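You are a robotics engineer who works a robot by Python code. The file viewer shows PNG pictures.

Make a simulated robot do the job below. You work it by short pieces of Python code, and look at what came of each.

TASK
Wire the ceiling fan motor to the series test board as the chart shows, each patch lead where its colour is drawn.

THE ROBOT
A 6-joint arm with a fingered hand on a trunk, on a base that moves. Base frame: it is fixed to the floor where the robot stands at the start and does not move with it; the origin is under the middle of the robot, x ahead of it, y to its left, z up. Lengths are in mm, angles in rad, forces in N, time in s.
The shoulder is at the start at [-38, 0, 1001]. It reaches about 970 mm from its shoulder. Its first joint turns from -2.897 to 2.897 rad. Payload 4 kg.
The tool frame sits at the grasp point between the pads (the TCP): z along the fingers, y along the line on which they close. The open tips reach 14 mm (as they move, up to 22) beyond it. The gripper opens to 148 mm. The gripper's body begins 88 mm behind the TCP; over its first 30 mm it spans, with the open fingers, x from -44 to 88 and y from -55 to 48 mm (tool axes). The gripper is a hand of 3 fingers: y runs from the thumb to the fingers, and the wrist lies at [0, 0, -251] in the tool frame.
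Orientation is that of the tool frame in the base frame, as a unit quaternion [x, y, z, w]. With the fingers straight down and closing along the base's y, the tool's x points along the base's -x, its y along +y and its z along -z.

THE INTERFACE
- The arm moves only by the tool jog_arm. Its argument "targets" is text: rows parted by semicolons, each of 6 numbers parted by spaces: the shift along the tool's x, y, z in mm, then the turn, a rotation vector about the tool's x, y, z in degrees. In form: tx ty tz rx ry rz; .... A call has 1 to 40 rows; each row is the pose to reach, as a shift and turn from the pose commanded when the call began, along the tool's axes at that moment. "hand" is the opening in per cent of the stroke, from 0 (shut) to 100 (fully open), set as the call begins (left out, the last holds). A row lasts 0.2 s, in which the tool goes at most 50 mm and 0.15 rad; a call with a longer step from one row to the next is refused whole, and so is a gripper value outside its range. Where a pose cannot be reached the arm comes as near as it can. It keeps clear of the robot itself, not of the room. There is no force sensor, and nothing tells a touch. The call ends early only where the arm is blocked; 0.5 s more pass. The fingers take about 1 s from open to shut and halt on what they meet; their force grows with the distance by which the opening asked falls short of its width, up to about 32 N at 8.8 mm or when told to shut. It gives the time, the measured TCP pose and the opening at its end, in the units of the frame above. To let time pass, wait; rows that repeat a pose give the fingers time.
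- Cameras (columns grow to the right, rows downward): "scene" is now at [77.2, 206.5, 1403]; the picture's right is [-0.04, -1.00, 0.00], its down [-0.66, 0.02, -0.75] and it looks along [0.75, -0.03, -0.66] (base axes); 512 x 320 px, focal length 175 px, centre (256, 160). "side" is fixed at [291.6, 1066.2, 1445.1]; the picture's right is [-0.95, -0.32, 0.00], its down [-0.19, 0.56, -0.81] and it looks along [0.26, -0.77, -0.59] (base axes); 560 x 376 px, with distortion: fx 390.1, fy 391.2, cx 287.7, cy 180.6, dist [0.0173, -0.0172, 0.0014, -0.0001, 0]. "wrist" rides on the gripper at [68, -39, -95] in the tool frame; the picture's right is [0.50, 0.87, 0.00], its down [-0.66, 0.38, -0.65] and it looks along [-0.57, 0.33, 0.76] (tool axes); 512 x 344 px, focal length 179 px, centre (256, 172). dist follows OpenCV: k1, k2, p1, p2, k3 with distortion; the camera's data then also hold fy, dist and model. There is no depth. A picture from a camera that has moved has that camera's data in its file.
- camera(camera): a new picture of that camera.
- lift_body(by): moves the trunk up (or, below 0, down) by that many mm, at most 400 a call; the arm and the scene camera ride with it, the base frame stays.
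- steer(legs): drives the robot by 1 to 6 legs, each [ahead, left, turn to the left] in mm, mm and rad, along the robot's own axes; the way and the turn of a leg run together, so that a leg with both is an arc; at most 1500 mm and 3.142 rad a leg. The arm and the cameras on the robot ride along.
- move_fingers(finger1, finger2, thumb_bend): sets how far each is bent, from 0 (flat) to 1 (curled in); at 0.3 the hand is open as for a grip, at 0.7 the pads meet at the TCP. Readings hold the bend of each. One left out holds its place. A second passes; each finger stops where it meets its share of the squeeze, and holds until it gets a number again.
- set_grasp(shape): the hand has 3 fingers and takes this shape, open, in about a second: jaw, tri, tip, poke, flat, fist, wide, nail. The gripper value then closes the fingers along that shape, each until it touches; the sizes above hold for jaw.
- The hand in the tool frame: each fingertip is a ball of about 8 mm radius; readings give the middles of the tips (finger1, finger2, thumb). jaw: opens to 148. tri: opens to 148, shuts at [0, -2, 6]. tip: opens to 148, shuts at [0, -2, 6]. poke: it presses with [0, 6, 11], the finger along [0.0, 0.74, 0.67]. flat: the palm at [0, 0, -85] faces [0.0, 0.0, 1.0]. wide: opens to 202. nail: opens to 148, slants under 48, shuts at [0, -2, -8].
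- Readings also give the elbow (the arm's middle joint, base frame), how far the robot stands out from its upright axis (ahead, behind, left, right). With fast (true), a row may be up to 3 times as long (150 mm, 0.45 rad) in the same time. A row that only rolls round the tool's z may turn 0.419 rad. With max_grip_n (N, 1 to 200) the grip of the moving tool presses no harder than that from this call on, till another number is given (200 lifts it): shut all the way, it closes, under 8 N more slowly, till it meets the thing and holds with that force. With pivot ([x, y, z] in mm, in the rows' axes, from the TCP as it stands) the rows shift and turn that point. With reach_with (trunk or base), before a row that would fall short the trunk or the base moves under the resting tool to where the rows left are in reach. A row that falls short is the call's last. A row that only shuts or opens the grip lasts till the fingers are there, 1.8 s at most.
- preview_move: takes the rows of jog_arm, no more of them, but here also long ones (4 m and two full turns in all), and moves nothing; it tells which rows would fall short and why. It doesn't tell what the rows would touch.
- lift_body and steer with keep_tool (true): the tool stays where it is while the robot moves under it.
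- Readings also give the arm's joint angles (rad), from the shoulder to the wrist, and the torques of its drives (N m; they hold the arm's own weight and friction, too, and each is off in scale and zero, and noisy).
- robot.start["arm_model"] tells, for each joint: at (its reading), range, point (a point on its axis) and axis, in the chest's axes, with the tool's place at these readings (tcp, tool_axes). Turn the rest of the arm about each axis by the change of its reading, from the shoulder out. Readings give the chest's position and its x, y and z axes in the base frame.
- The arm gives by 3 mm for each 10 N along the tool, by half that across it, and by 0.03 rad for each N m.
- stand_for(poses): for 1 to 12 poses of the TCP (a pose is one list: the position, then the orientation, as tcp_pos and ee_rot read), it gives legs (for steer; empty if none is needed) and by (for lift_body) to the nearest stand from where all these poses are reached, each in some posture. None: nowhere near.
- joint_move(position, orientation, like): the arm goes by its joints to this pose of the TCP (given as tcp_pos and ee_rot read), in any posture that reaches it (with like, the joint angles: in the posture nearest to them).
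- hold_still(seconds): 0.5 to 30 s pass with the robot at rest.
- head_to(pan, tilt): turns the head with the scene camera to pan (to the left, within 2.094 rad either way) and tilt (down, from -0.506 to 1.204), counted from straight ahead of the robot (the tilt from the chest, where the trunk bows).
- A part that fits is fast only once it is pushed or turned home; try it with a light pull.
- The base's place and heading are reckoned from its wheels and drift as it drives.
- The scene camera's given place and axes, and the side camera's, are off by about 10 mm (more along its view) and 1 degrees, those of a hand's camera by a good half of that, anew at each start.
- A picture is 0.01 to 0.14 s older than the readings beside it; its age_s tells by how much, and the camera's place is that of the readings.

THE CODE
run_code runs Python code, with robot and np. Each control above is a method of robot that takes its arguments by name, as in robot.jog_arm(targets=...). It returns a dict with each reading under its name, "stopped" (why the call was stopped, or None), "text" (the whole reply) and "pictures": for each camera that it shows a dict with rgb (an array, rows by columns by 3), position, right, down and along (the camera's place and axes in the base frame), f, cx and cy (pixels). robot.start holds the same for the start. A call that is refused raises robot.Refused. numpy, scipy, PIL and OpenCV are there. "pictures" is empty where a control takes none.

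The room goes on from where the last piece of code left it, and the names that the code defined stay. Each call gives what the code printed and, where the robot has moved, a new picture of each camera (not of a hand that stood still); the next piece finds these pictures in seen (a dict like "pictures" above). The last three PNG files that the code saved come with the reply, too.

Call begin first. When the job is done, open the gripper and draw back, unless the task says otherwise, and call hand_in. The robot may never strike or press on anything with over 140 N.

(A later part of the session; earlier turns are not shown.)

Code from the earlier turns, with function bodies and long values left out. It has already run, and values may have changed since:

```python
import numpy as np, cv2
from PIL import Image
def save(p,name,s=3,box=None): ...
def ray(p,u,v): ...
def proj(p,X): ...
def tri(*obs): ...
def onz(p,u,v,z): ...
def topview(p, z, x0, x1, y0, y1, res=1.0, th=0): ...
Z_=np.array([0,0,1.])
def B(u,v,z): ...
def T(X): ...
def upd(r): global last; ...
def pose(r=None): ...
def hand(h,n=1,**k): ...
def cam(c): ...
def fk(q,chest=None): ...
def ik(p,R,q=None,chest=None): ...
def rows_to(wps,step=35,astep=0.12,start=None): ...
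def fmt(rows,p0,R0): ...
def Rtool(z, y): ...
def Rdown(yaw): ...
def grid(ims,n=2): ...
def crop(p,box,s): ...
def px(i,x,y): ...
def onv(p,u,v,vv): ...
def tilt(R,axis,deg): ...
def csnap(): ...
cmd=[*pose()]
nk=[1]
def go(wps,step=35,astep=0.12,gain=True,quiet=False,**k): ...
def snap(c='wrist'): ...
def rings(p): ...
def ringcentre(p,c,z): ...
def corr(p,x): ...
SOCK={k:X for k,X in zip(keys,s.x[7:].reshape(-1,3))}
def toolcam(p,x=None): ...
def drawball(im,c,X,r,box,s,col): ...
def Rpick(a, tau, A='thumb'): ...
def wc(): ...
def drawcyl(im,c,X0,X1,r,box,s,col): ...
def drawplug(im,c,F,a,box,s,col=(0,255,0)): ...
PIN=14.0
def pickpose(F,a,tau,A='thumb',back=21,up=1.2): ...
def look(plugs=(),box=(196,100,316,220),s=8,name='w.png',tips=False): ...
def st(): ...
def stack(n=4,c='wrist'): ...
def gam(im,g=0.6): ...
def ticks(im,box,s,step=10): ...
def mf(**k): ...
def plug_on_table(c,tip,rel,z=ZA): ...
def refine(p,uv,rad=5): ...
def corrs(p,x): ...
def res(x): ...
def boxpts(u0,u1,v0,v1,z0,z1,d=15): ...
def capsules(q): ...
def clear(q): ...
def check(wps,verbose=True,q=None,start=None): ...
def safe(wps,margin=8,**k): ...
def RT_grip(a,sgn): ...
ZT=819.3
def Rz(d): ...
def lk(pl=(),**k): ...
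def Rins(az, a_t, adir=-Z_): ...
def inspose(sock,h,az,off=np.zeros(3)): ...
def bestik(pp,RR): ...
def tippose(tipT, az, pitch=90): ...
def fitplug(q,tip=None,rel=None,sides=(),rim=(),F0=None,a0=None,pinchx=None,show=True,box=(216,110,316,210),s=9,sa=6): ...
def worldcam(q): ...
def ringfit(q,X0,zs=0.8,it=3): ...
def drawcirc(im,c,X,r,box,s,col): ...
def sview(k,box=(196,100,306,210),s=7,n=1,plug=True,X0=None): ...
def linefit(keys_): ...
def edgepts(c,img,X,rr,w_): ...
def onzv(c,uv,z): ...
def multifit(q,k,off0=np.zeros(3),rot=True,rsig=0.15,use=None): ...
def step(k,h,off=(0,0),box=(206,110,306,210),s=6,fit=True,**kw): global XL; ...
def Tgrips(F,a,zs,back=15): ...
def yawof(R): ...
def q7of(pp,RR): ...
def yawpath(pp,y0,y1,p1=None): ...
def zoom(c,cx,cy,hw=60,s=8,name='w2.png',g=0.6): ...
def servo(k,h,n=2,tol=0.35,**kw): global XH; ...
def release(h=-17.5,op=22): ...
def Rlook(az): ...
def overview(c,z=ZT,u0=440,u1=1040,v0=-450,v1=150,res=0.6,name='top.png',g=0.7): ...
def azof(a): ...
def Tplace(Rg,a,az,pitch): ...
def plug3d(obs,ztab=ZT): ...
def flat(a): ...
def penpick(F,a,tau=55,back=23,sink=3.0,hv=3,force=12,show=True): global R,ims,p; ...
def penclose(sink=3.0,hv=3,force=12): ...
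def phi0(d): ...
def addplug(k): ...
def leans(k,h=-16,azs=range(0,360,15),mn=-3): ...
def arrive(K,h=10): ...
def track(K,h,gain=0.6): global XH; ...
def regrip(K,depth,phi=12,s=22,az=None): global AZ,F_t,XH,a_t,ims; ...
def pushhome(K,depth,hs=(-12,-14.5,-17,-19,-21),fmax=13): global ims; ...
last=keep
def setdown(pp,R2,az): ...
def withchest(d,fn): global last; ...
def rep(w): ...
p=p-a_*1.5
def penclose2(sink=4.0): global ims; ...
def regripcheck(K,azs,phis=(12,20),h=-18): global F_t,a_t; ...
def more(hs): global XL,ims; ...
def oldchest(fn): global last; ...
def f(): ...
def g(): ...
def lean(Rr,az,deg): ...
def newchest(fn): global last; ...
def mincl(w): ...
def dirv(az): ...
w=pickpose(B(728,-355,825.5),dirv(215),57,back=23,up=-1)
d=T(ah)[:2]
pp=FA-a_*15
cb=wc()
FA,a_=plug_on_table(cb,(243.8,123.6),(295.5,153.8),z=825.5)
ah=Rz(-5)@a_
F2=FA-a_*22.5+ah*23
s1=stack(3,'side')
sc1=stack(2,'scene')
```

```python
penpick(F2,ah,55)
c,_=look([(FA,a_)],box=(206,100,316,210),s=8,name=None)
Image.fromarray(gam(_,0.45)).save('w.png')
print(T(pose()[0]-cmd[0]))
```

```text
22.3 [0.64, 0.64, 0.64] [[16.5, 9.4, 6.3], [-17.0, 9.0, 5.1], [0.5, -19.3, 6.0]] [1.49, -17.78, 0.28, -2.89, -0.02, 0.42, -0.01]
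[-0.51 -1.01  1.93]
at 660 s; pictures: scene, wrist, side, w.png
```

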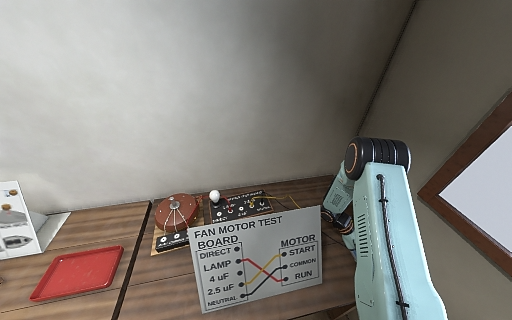

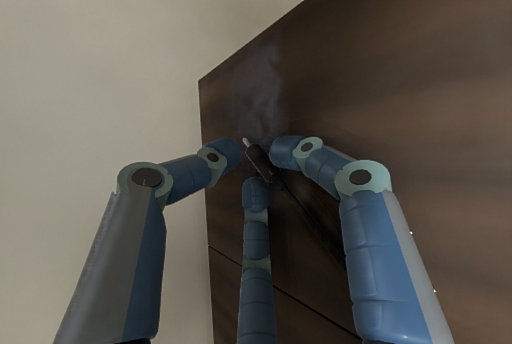

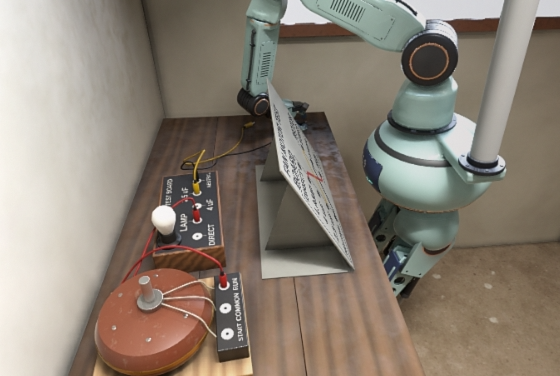

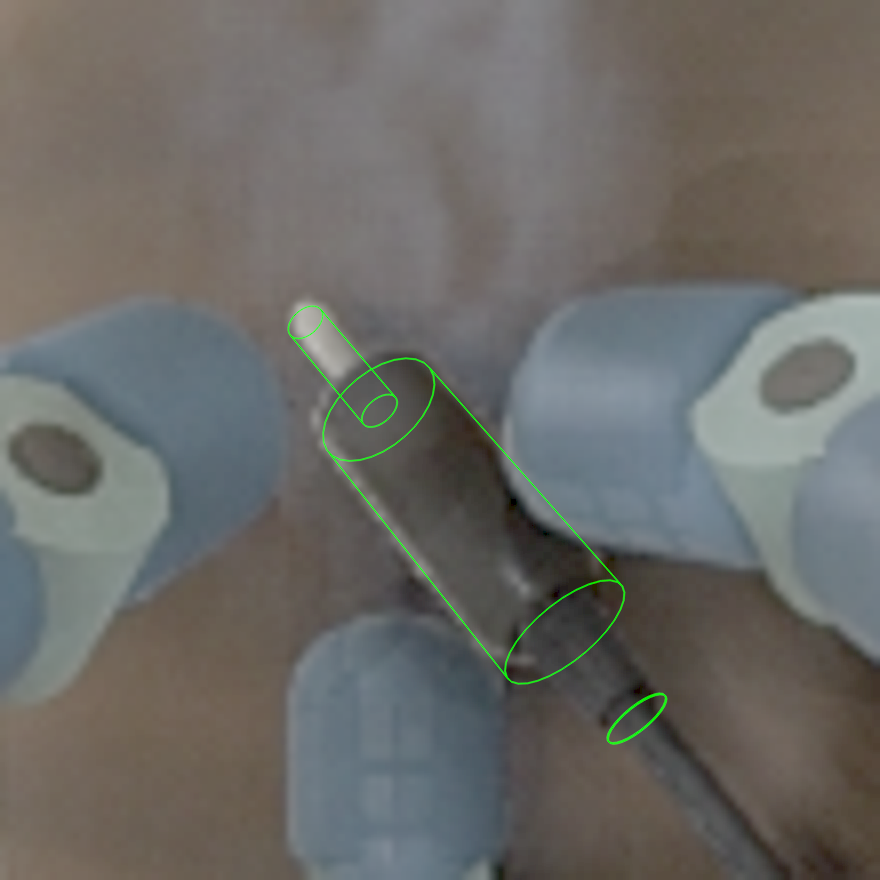

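```python
p=p-Z_*0.5
q=penclose2()
zoom(q,262,162,45,11,g=0.45)
```

```text
17.8 [0.67, 0.67, 0.66] [[13.2, 5.7, 4.7], [-12.4, 5.3, 4.7], [0.3, -12.8, 3.9]] [1.85, -18.0, 0.35, -3.28, -0.27, 0.96, 0.04]
18.4 [0.65, 0.65, 0.65] [[14.7, 7.1, 5.9], [-14.7, 8.2, 5.2], [0.4, -17.2, 6.1]] [2.1, -17.05, 0.19, -3.06, -0.12, 0.14, 0.03]
14.7 [0.69, 0.69, 0.68] [[11.1, 3.3, 4.3], [-12.0, 4.0, 4.5], [0.1, -6.9, 1.9]] [1.61, -18.2, 0.41, -3.0, -0.25, 0.87, 0.04]
13.5 [0.69, 0.69, 0.68] [[11.1, 3.3, 4.3], [-12.1, 2.8, 3.6], [0.1, -6.9, 1.9]] [1.43, -18.23, 0.17, -3.06, -0.25, 0.57, 0.05]
13.2 [0.69, 0.69, 0.68] [[11.1, 3.3, 4.3], [-11.4, 4.1, 3.5], [0.1, -6.9, 1.9]] [1.96, -18.18, 0.19, -3.55, -0.25, 0.96, 0.01]
13.2 [0.69, 0.69, 0.68] [[11.1, 3.3, 4.3], [-10.7, 4.2, 4.0], [0.4, -6.0, 1.4]] [1.72, -18.31, 0.38, -3.37, -0.19, 0.96, 0.02]
at 666 s; pictures: scene, wrist, side, w.png, w2.png
```

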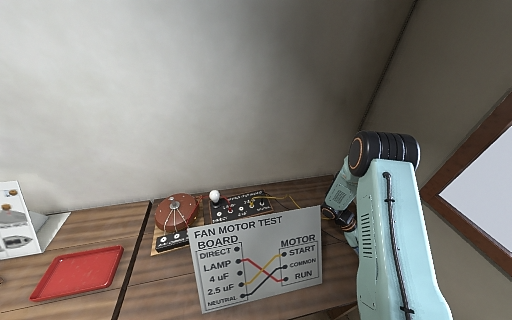

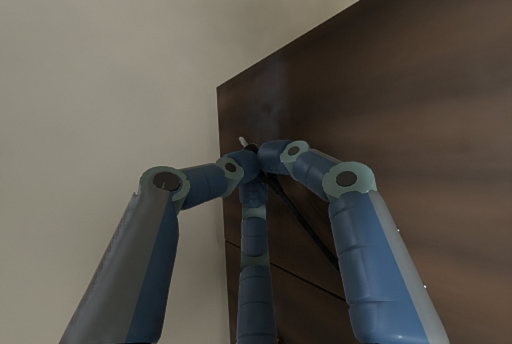

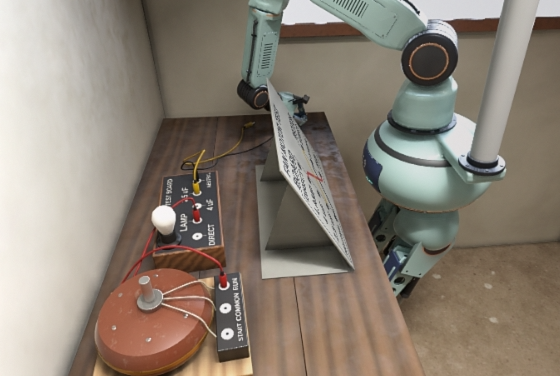

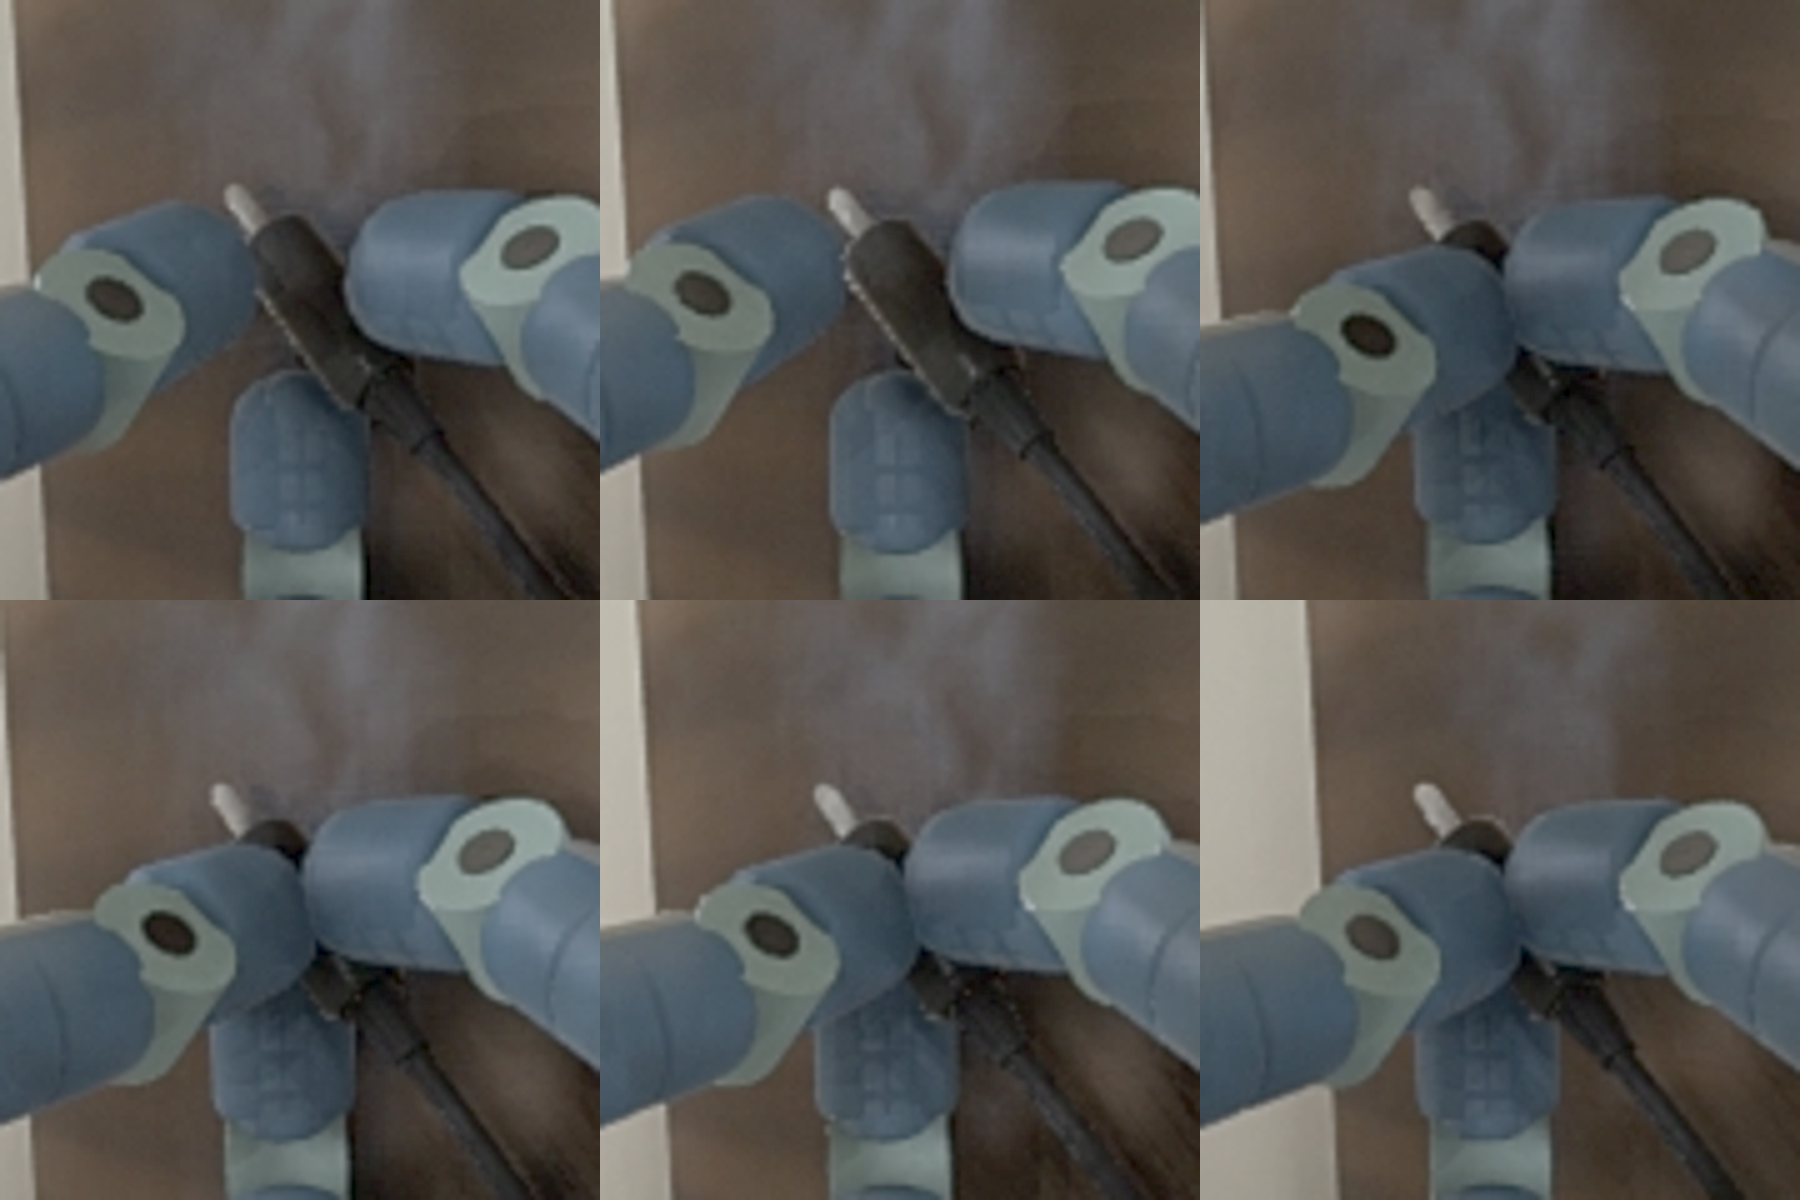

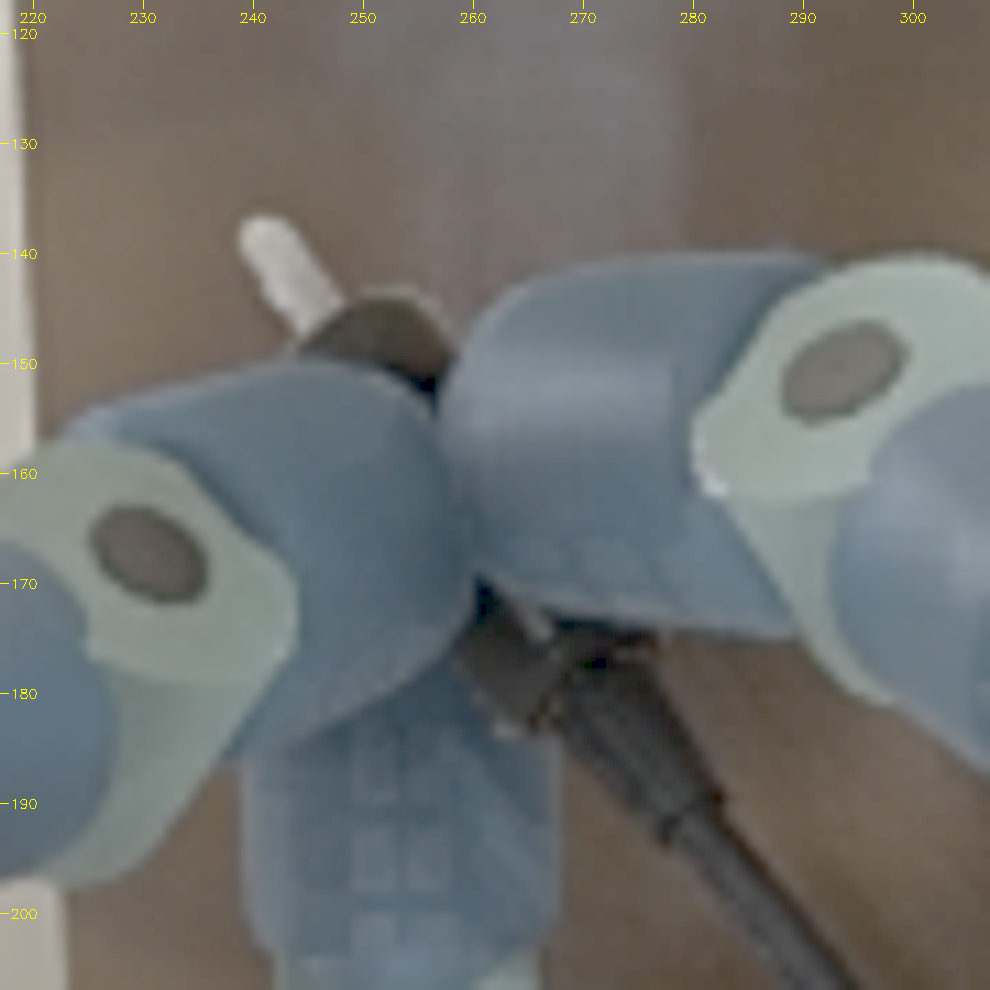

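```python
F_t,a_t=fitplug(q,(240.4,137.3),(280.0,191.7),[(257.8,148.3),(258.7,177),(262,183)],[(244.2,148.8),(248,144.8),(253,143.2)],F0=np.array([0,-5,27.]),a0=phi0(35),sa=8)
print(T(cmd[0]+cmd[1]@(F_t+a_t*PIN)),azof(cmd[1]@a_t))
W=[tippose((560,-335,880),222,12),tippose((620,-280,930),205,35),tippose((700,-220,970),170,48),tippose((760,-130,1000),130,52),tippose((775,0,1010),100,55),tippose((775,150,1010),95,57),tippose((780,300,1000),110,65),tippose((785,410,975),135,80),inspose(SOCK['COMMON'],55,145),inspose(SOCK['COMMON'],10,145)]
qq=None;s0=tuple(cmd)
for w in W:
    _,_,qq,_=check(w,q=qq,start=s0);s0=w
leans('COMMON',h=-12,azs=range(90,200,10))
```

```text
F [-0.63 -5.06 25.11] a [-0.025, -0.583, 0.812] phi 35.7 yaw -1.4 tip [ -0.97 -13.23  36.47] sd deg [1.02 0.69] pinch back 22.2 off 5.1 
res [-0.24  0.75  0.35 -0.03 -1.87 -1.3   0.41 -1.23  0.29  0.41 -0.56 -0.07
  0.19 -0.08 -0.01 -0.24]
[ 527.13 -353.01  852.68] 222.8971632031367
ik err 0.0 lim 0.58 [0.43, 0.74, 0.0, 1.98, -0.87, 0.9, -0.39] {'chart': (23, 'fore')}
ik err 0.0 lim 0.59 [0.5, 0.52, 0.0, 1.92, -0.31, 0.85, -0.68] {'chart': (36, 'wrist')}
ik err 0.0 lim 0.67 [0.47, 0.45, 0.0, 1.82, 0.0, 0.9, -0.27] {'chart': (29, 'cam')}
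ik err 0.0 lim 0.75 [0.29, 0.4, 0.0, 1.79, 0.06, 0.91, 0.57] {'chart': (31, 'cam')}
ik err 0.0 lim 0.70 [0.0, 0.33, 0.0, 1.86, -0.02, 0.87, 1.44] {'chart': (40, 'f150')}
ik err 0.0 lim 0.71 [-0.33, 0.39, 0.0, 1.78, -0.09, 0.92, 1.9] {'chart': (36, 'f150')}
ik err 0.0 lim 0.82 [-0.66, 0.6, 0.0, 1.46, -0.26, 1.09, 2.04] {'chart': (38, 'f150')}
ik err 0.0 lim 0.82 [-0.91, 0.84, 0.0, 1.18, -0.55, 1.19, 1.97] {'chart': (52, 'f150')}
ik err 0.0 lim 0.86 [-0.98, 0.91, 0.0, 1.29, -0.81, 1.08, 2.09] {'motor': (59, 'f30'), 'plug_RUN': (49, 'f150')}
ik err 0.0 lim 0.86 [-0.98, 0.98, 0.0, 1.28, -0.84, 1.03, 2.14] {'motor': (21, 'f30'), 'plug_RUN': (25, 'f150')}
COMMON 110 [[0.53, -0.57, 1.59, 2.3]] [('motor', (4, 'f30')), ('plug_RUN', (32, 'f150'))]
COMMON 120 [[0.82, -0.64, 1.39, 2.27]] [('motor', (6, 'f30')), ('plug_RUN', (28, 'f150'))]
COMMON 130 [[1.02, -0.72, 1.23, 2.22]] [('motor', (8, 'f30')), ('plug_RUN', (25, 'f150'))]
COMMON 140 [[1.19, -0.8, 1.08, 2.18]] [('motor', (9, 'f30')), ('plug_RUN', (22, 'f150'))]
COMMON 150 [[1.34, -0.91, 0.94, 2.15]] [('motor', (9, 'f30')), ('plug_RUN', (19, 'f150'))]
COMMON 160 [[1.47, -1.03, 0.8, 2.13]] [('motor', (10, 'f30')), ('plug_RUN', (15, 'f150'))]
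COMMON 170 [[1.59, -1.17, 0.67, 2.12]] [('motor', (11, 'f30')), ('plug_RUN', (11, 'f150'))]
COMMON 180 [[1.69, -1.35, 0.55, 2.13]] [('plug_RUN', (6, 'f150')), ('motor', (13, 'f30'))]
COMMON 190 [[1.77, -1.57, 0.44, 2.18]] [('plug_RUN', (2, 'f150')), ('chart', (5, 'wrist'))]
at 666 s; pictures: w2.png
```

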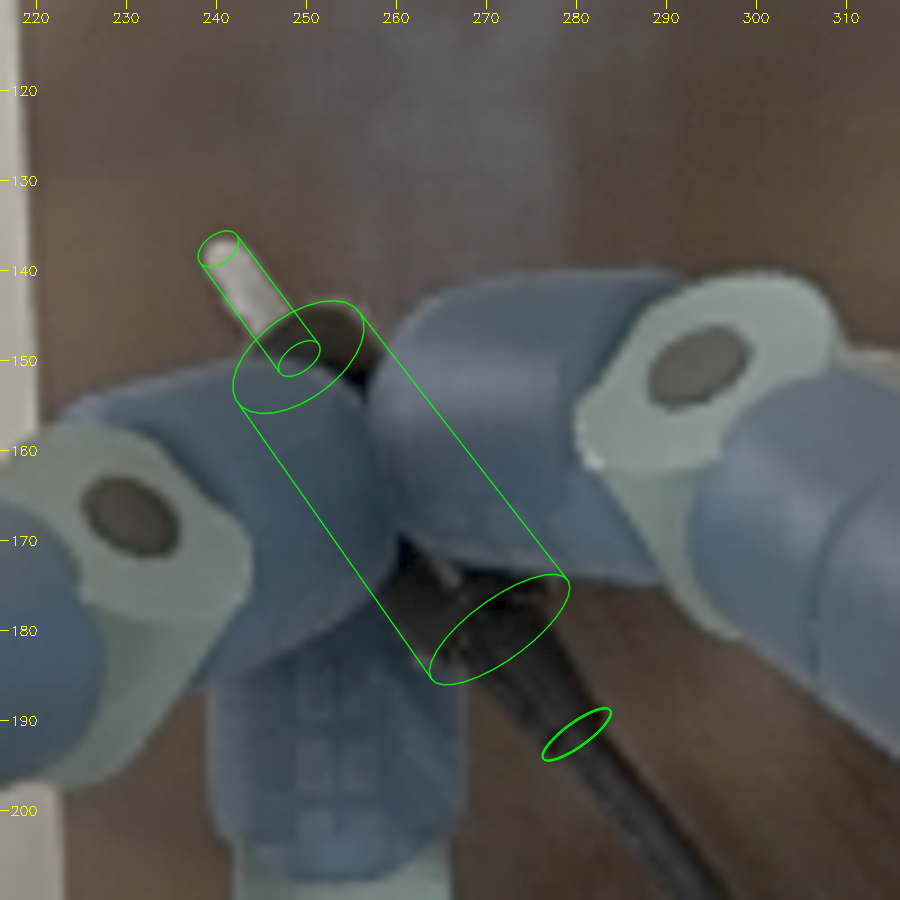

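```python
W=[tippose((560,-335,880),222,12),tippose((620,-280,920),205,35),tippose((700,-220,950),170,48),tippose((762,-130,965),130,52)]
check(W);safe(W,step=18,astep=0.07);st()
q=stack(2);s1=stack(2,'side');sc1=stack(2,'scene')
Image.fromarray(np.hstack([gam(crop(s1,(140,70,280,210),6),0.6),gam(crop(sc1,(210,130,350,270),6),0.6)])).save('w.png');zoom(q,262,162,45,8)
```

```text
ik err 0.0 lim 0.58 [0.29, 0.46, 0.0, 1.81, 0.06, 0.83, 0.57] {'chart': (21, 'cam')}
cmd [ 771.76 -140.99 1000.92] read-cmd [-0.51 -1.05 -0.22] [-0.15 -0.24  0.23] q [0.29, 0.45, 0.0, 1.82, 0.06, 0.82, 0.56] w 14.1
14.1 [0.7, 0.7, 0.68] [[11.1, 3.3, 4.3], [-10.9, 3.6, 2.6], [0.5, -5.9, 0.5]] [1.24, -16.35, 0.16, -8.43, 0.16, 0.07, 0.02]
at 673 s; pictures: scene, wrist, side, w.png, w2.png
```

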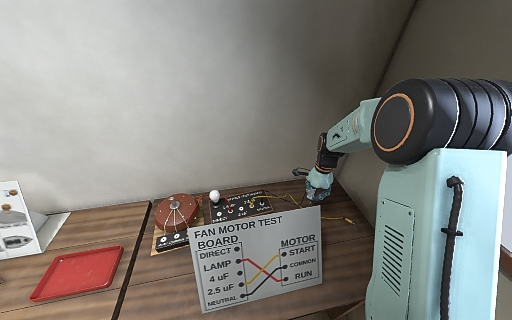

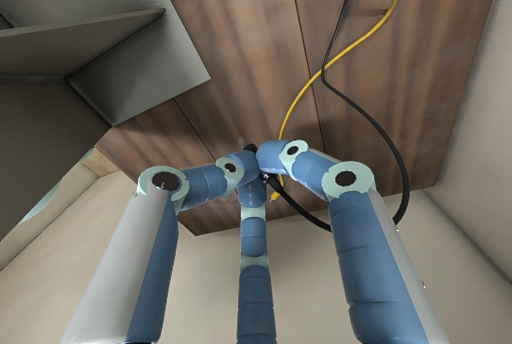

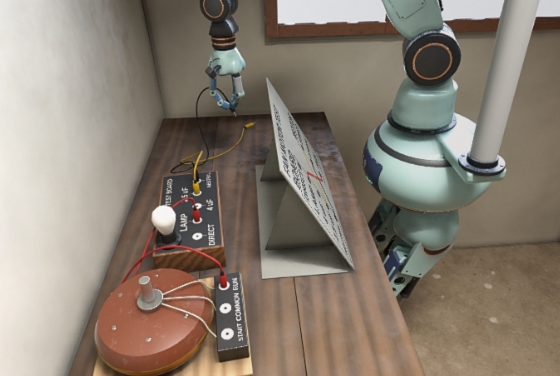

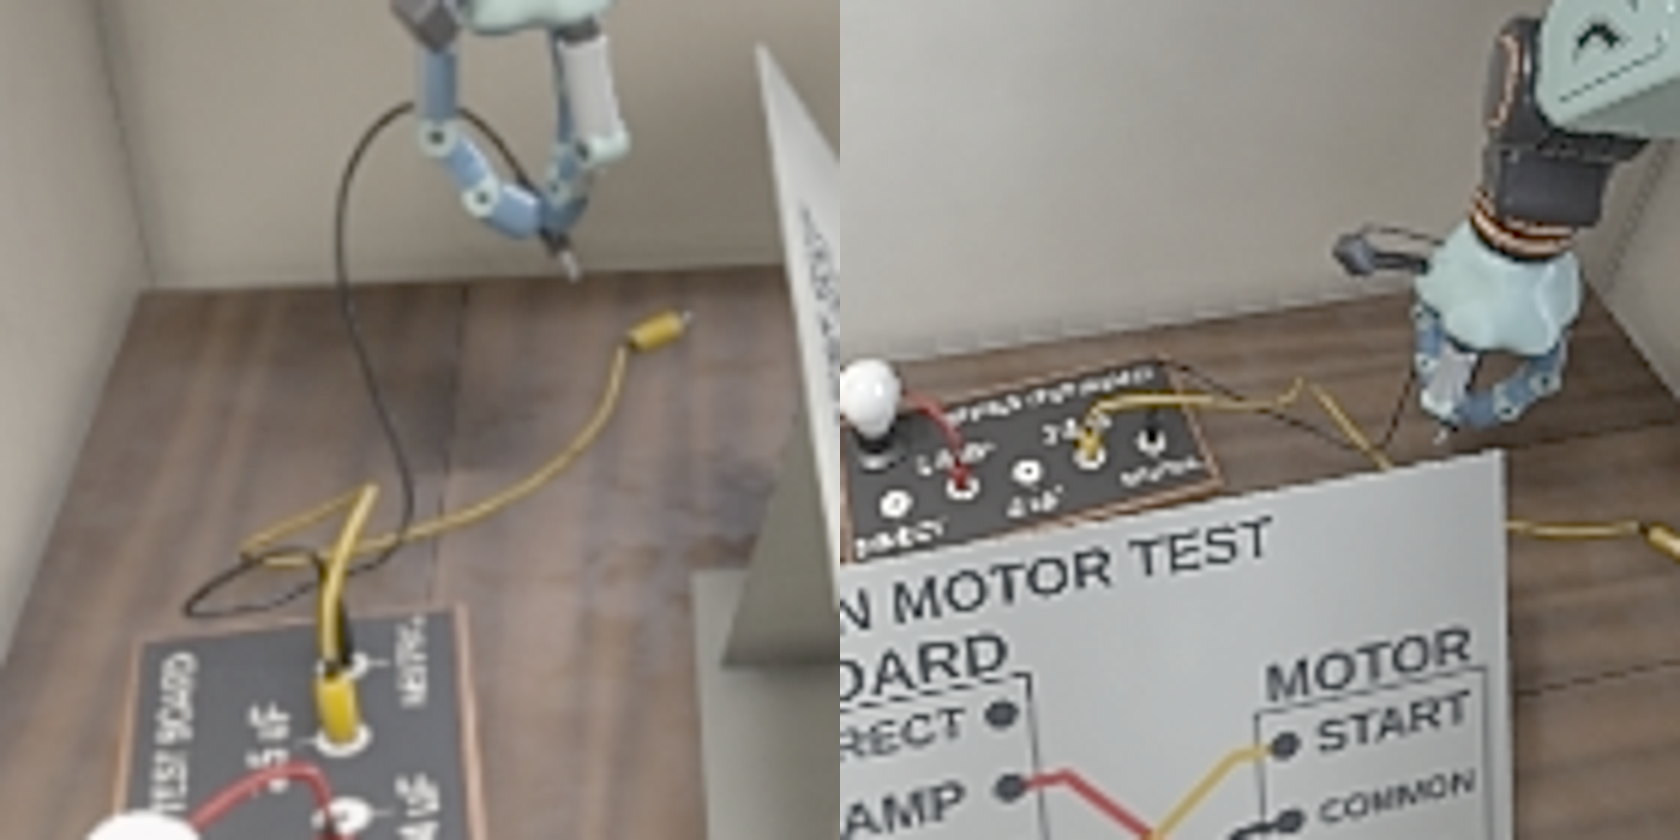

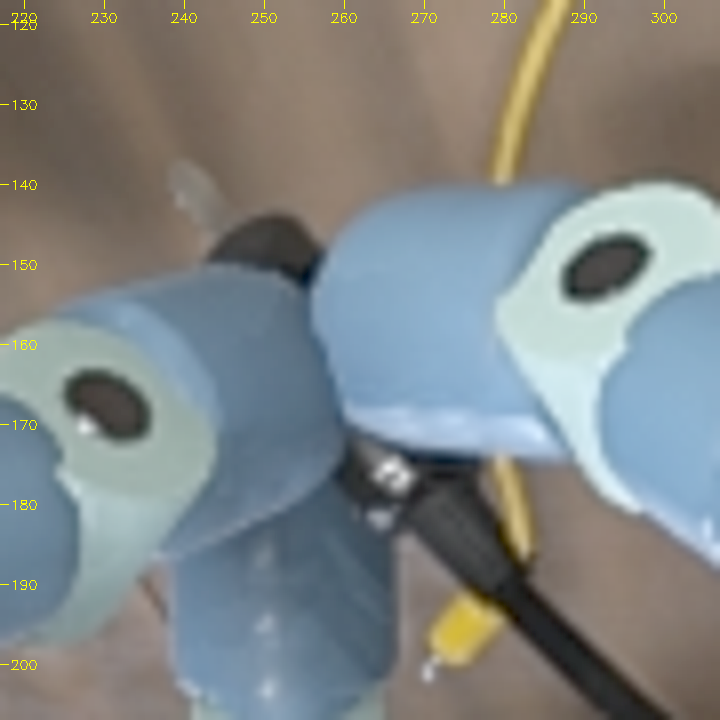

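```python
W=[tippose((772,-20,965),95,52),tippose((772,90,965),85,52),tippose((772,190,965),85,52)]
check(W);safe(W,step=18,astep=0.07);st()
q=stack(2);s1=stack(2,'side');sc1=stack(2,'scene')
Image.fromarray(np.hstack([gam(crop(s1,(140,110,280,250),6),0.6),gam(crop(sc1,(200,130,340,270),6),0.6)])).save('w.png');Image.fromarray(gam(crop(q,(0,0,512,344),3),0.6)).save('w2.png')
```

```text
ik err 0.0 lim 0.65 [-0.36, 0.46, 0.0, 1.82, 0.01, 0.78, 2.04] {'chart': (40, 'f150')}
cmd [ 771.13  175.33 1000.92] read-cmd [-1.2   0.73  0.68] [0.09 0.12 0.14] q [-0.36, 0.46, 0.0, 1.82, 0.01, 0.78, 2.04] w 13.3
13.3 [0.69, 0.69, 0.68] [[11.1, 3.3, 4.3], [-11.0, 3.0, 4.9], [0.0, -5.2, 0.5]] [1.11, -16.54, 0.22, -8.25, 0.12, -0.07, 0.0]
at 678 s; pictures: scene, wrist, side, w.png, w2.png
```

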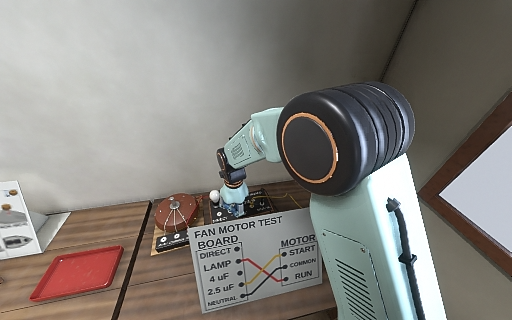

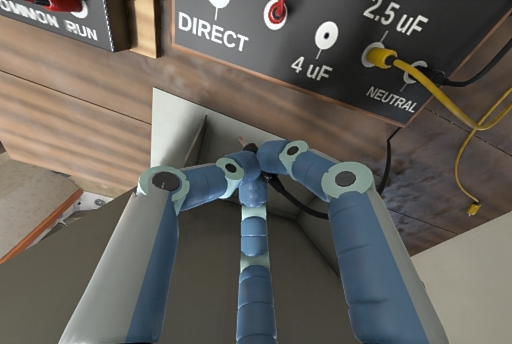

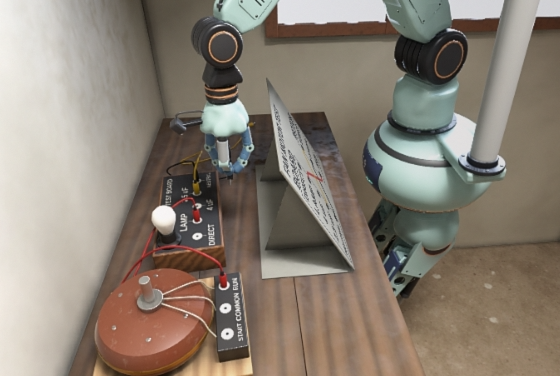

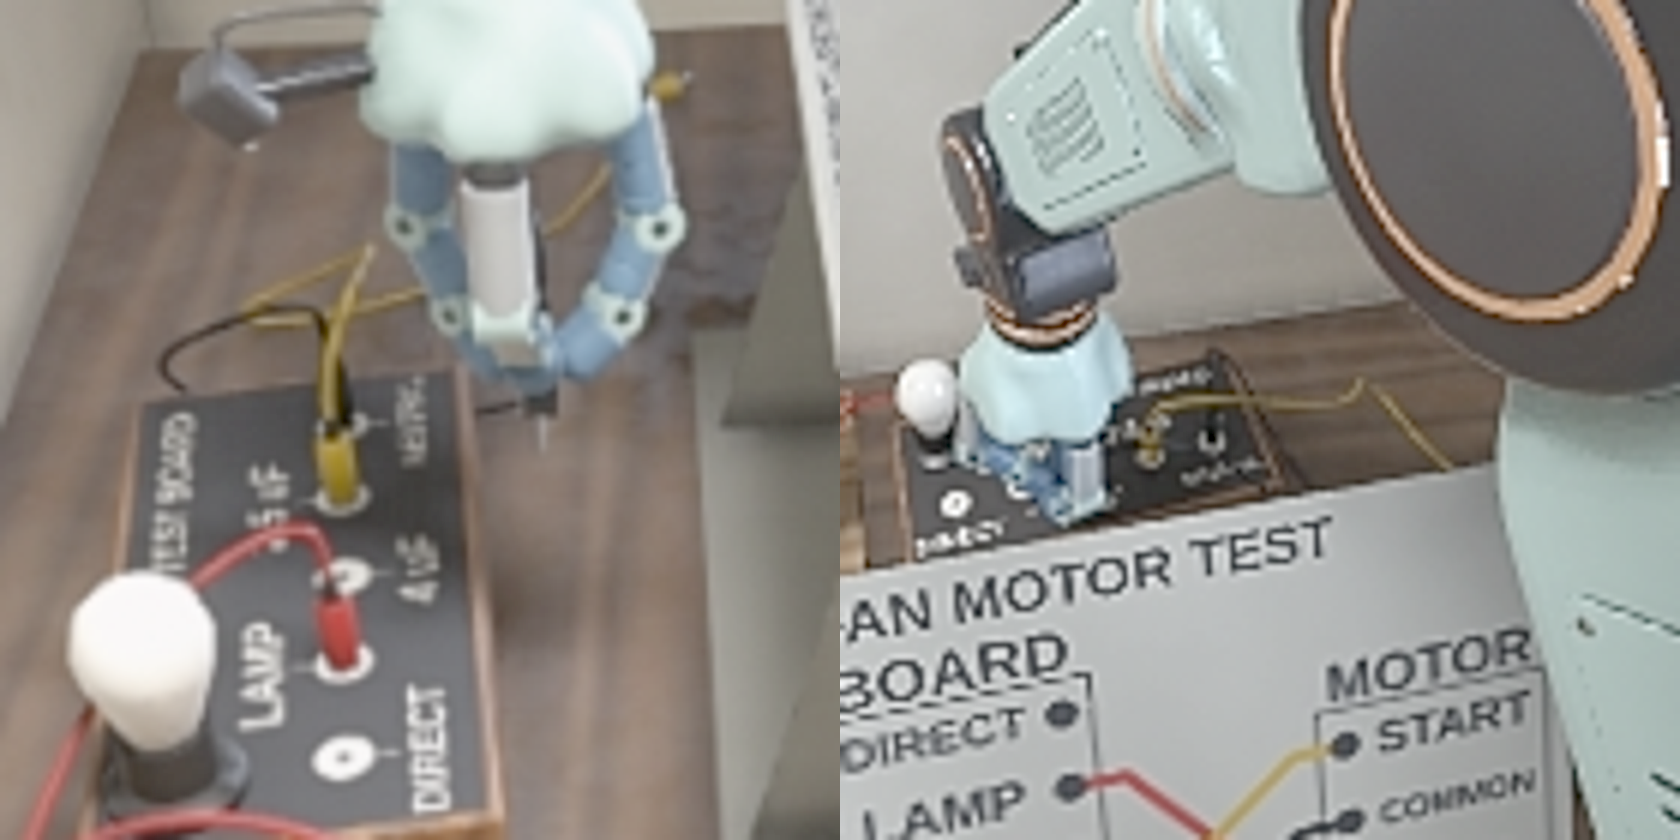

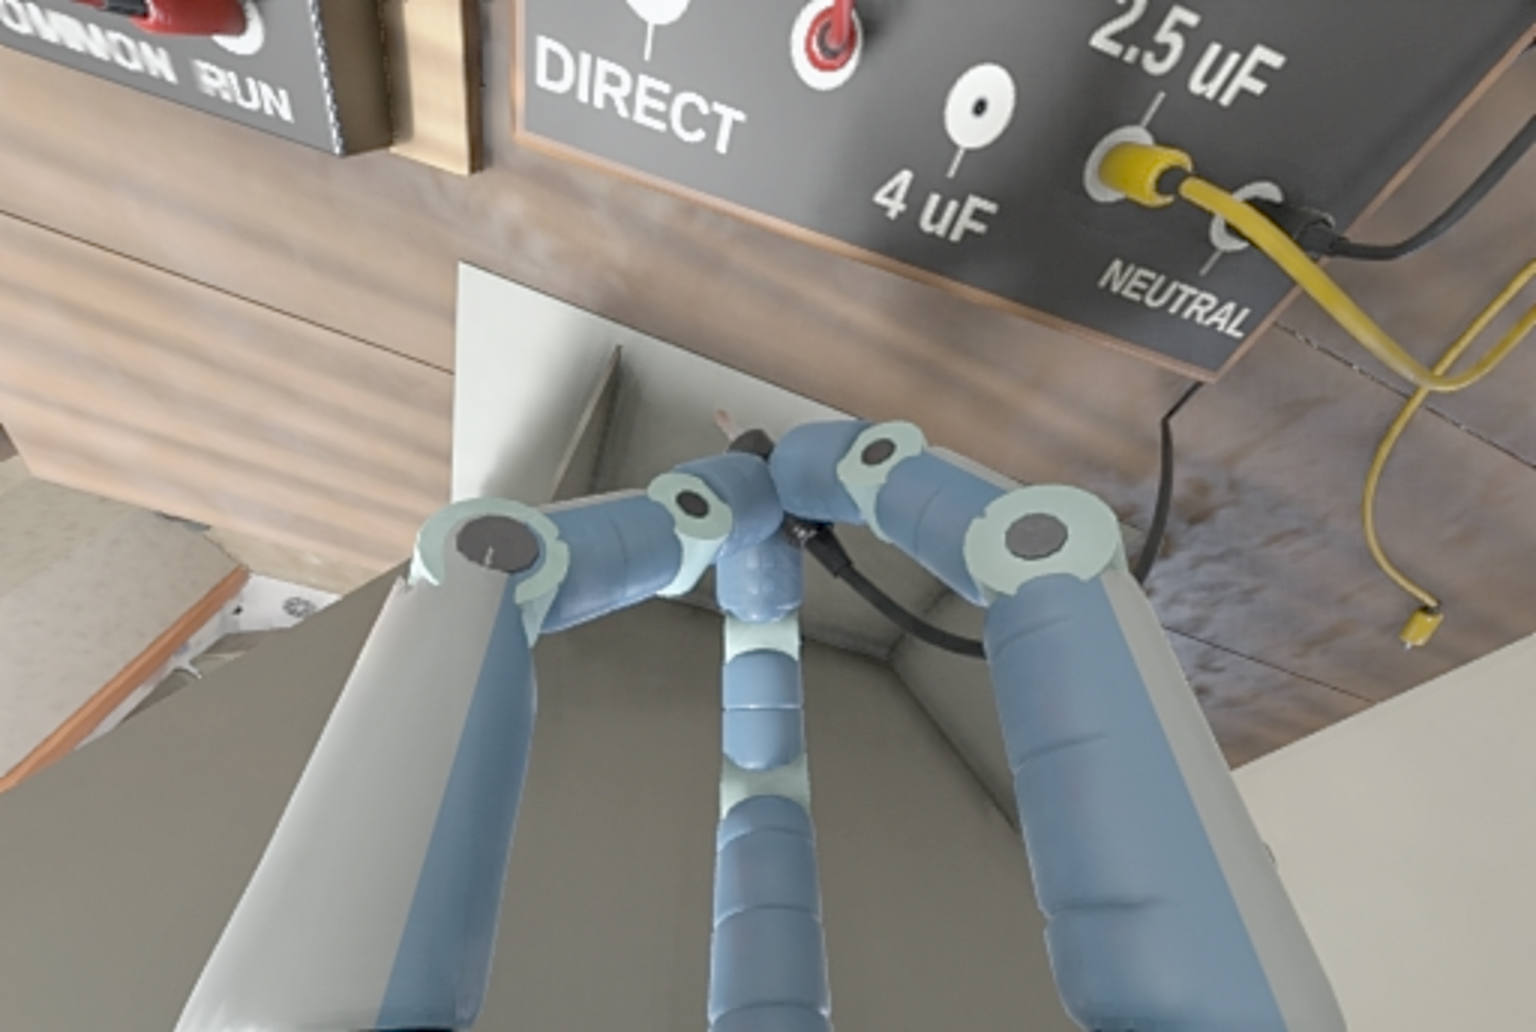

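```python
W=[tippose((780,150,1030),85,52),tippose((785,140,1100),85,52)]
check(W);safe(W,step=15,astep=0.07);st()
def cords(b1=(140,110,280,250),b2=(200,130,340,270)):
    q=stack(2);s1=stack(2,'side');sc1=stack(2,'scene')
    Image.fromarray(np.hstack([gam(crop(s1,b1,6),0.6),gam(crop(sc1,b2,6),0.6)])).save('w.png');Image.fromarray(gam(crop(q,(0,0,512,344),3),0.6)).save('w2.png');return q
q=cords()
```

```text
ik err 0.0 lim 0.76 [-0.26, 0.28, 0.0, 1.66, 0.02, 1.11, 1.94] {'chart': (32, 'f150')}
cmd [ 784.13  125.33 1135.92] read-cmd [-1.43 -0.39 -0.02] [0.06 0.01 0.14] q [-0.26, 0.27, 0.0, 1.67, 0.02, 1.11, 1.94] w 13.3
13.3 [0.7, 0.7, 0.68] [[11.1, 3.3, 4.3], [-9.9, 2.9, 3.3], [0.0, -5.2, 0.5]] [0.8, -13.89, 0.17, -10.41, 0.02, 0.07, 0.09]
at 681 s; pictures: scene, wrist, side, w.png, w2.png
```

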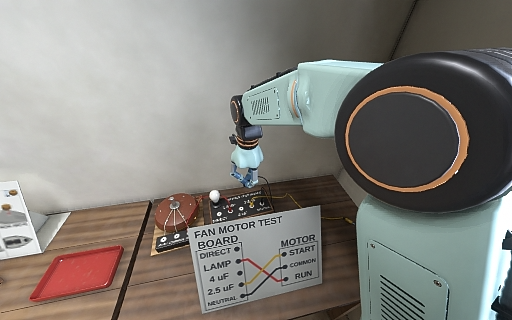

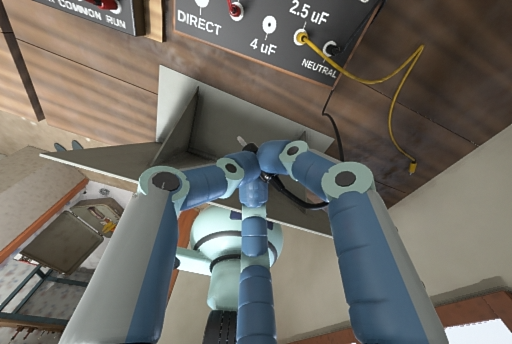

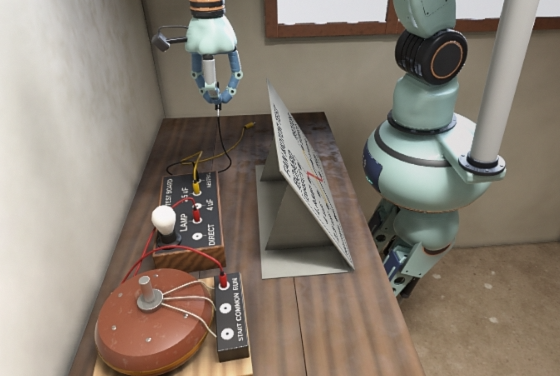

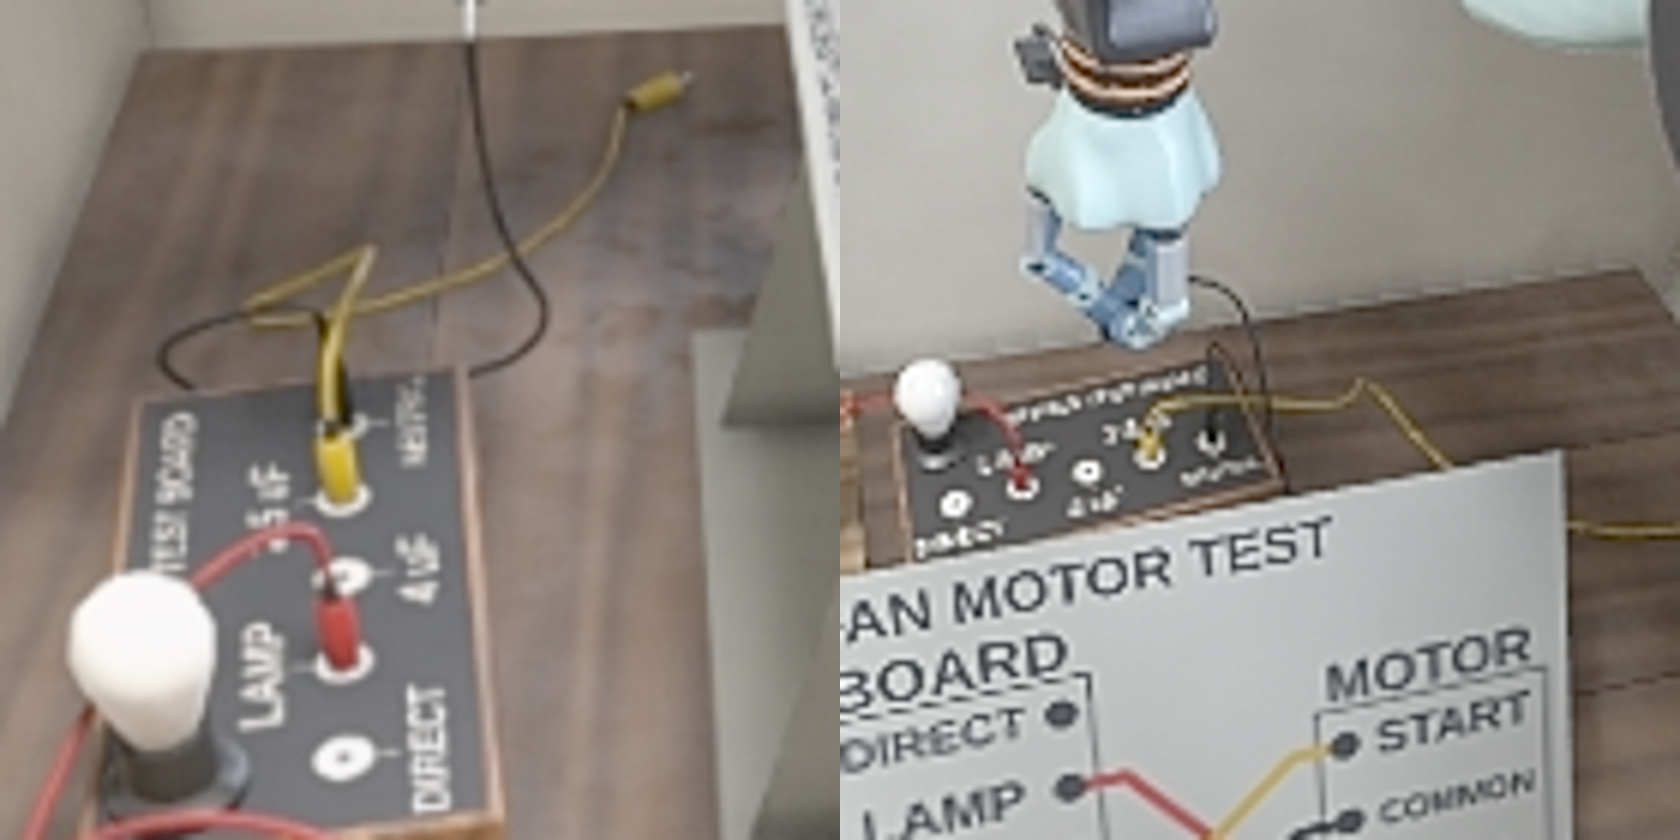

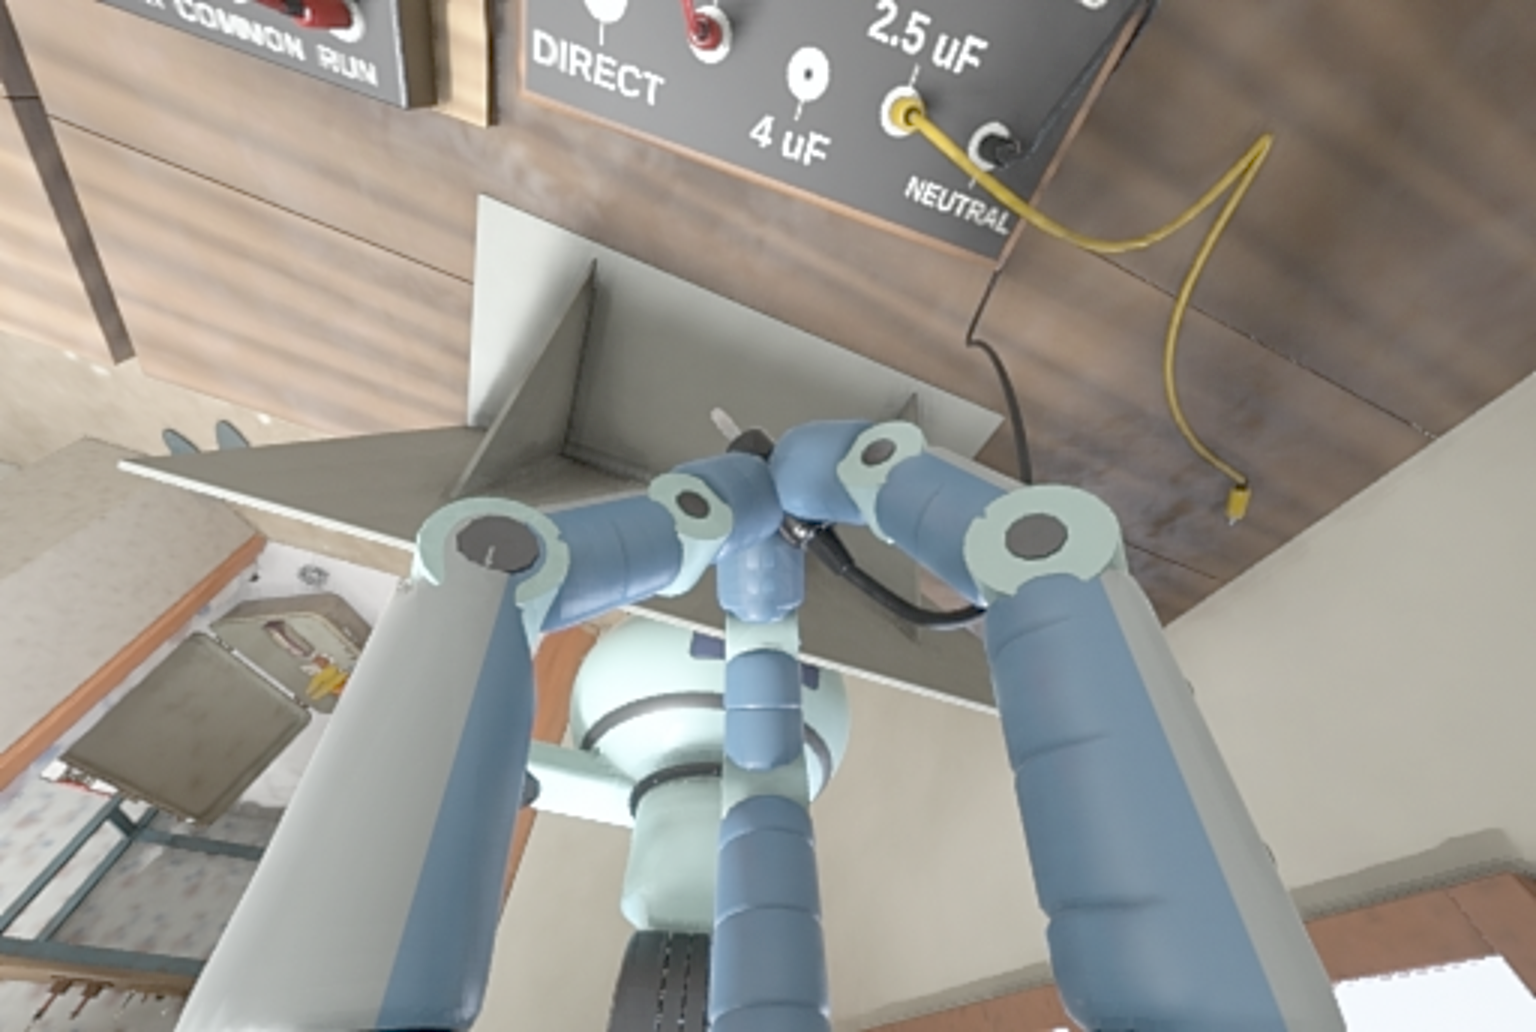

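```python
W=[tippose((785,150,1170),85,52),tippose((785,175,1225),85,52)]
check(W);safe(W,step=15,astep=0.07);st()
q=cords((140,80,280,220))
```

```text
ik err 0.0 lim 0.55 [-0.34, 0.25, 0.0, 1.34, 0.01, 1.46, 2.03] {}
cmd [ 784.13  160.33 1260.92] read-cmd [-2.11  0.43 -0.62] [-0.02  0.16  0.03] q [-0.34, 0.24, 0.0, 1.35, 0.01, 1.46, 2.03] w 13.3
13.3 [0.7, 0.7, 0.68] [[11.1, 3.3, 4.3], [-9.9, 2.9, 3.3], [0.0, -5.2, 0.5]] [1.1, -14.84, 0.12, -10.56, 0.2, 0.07, 0.03]
at 684 s; pictures: scene, wrist, side, w.png, w2.png
```

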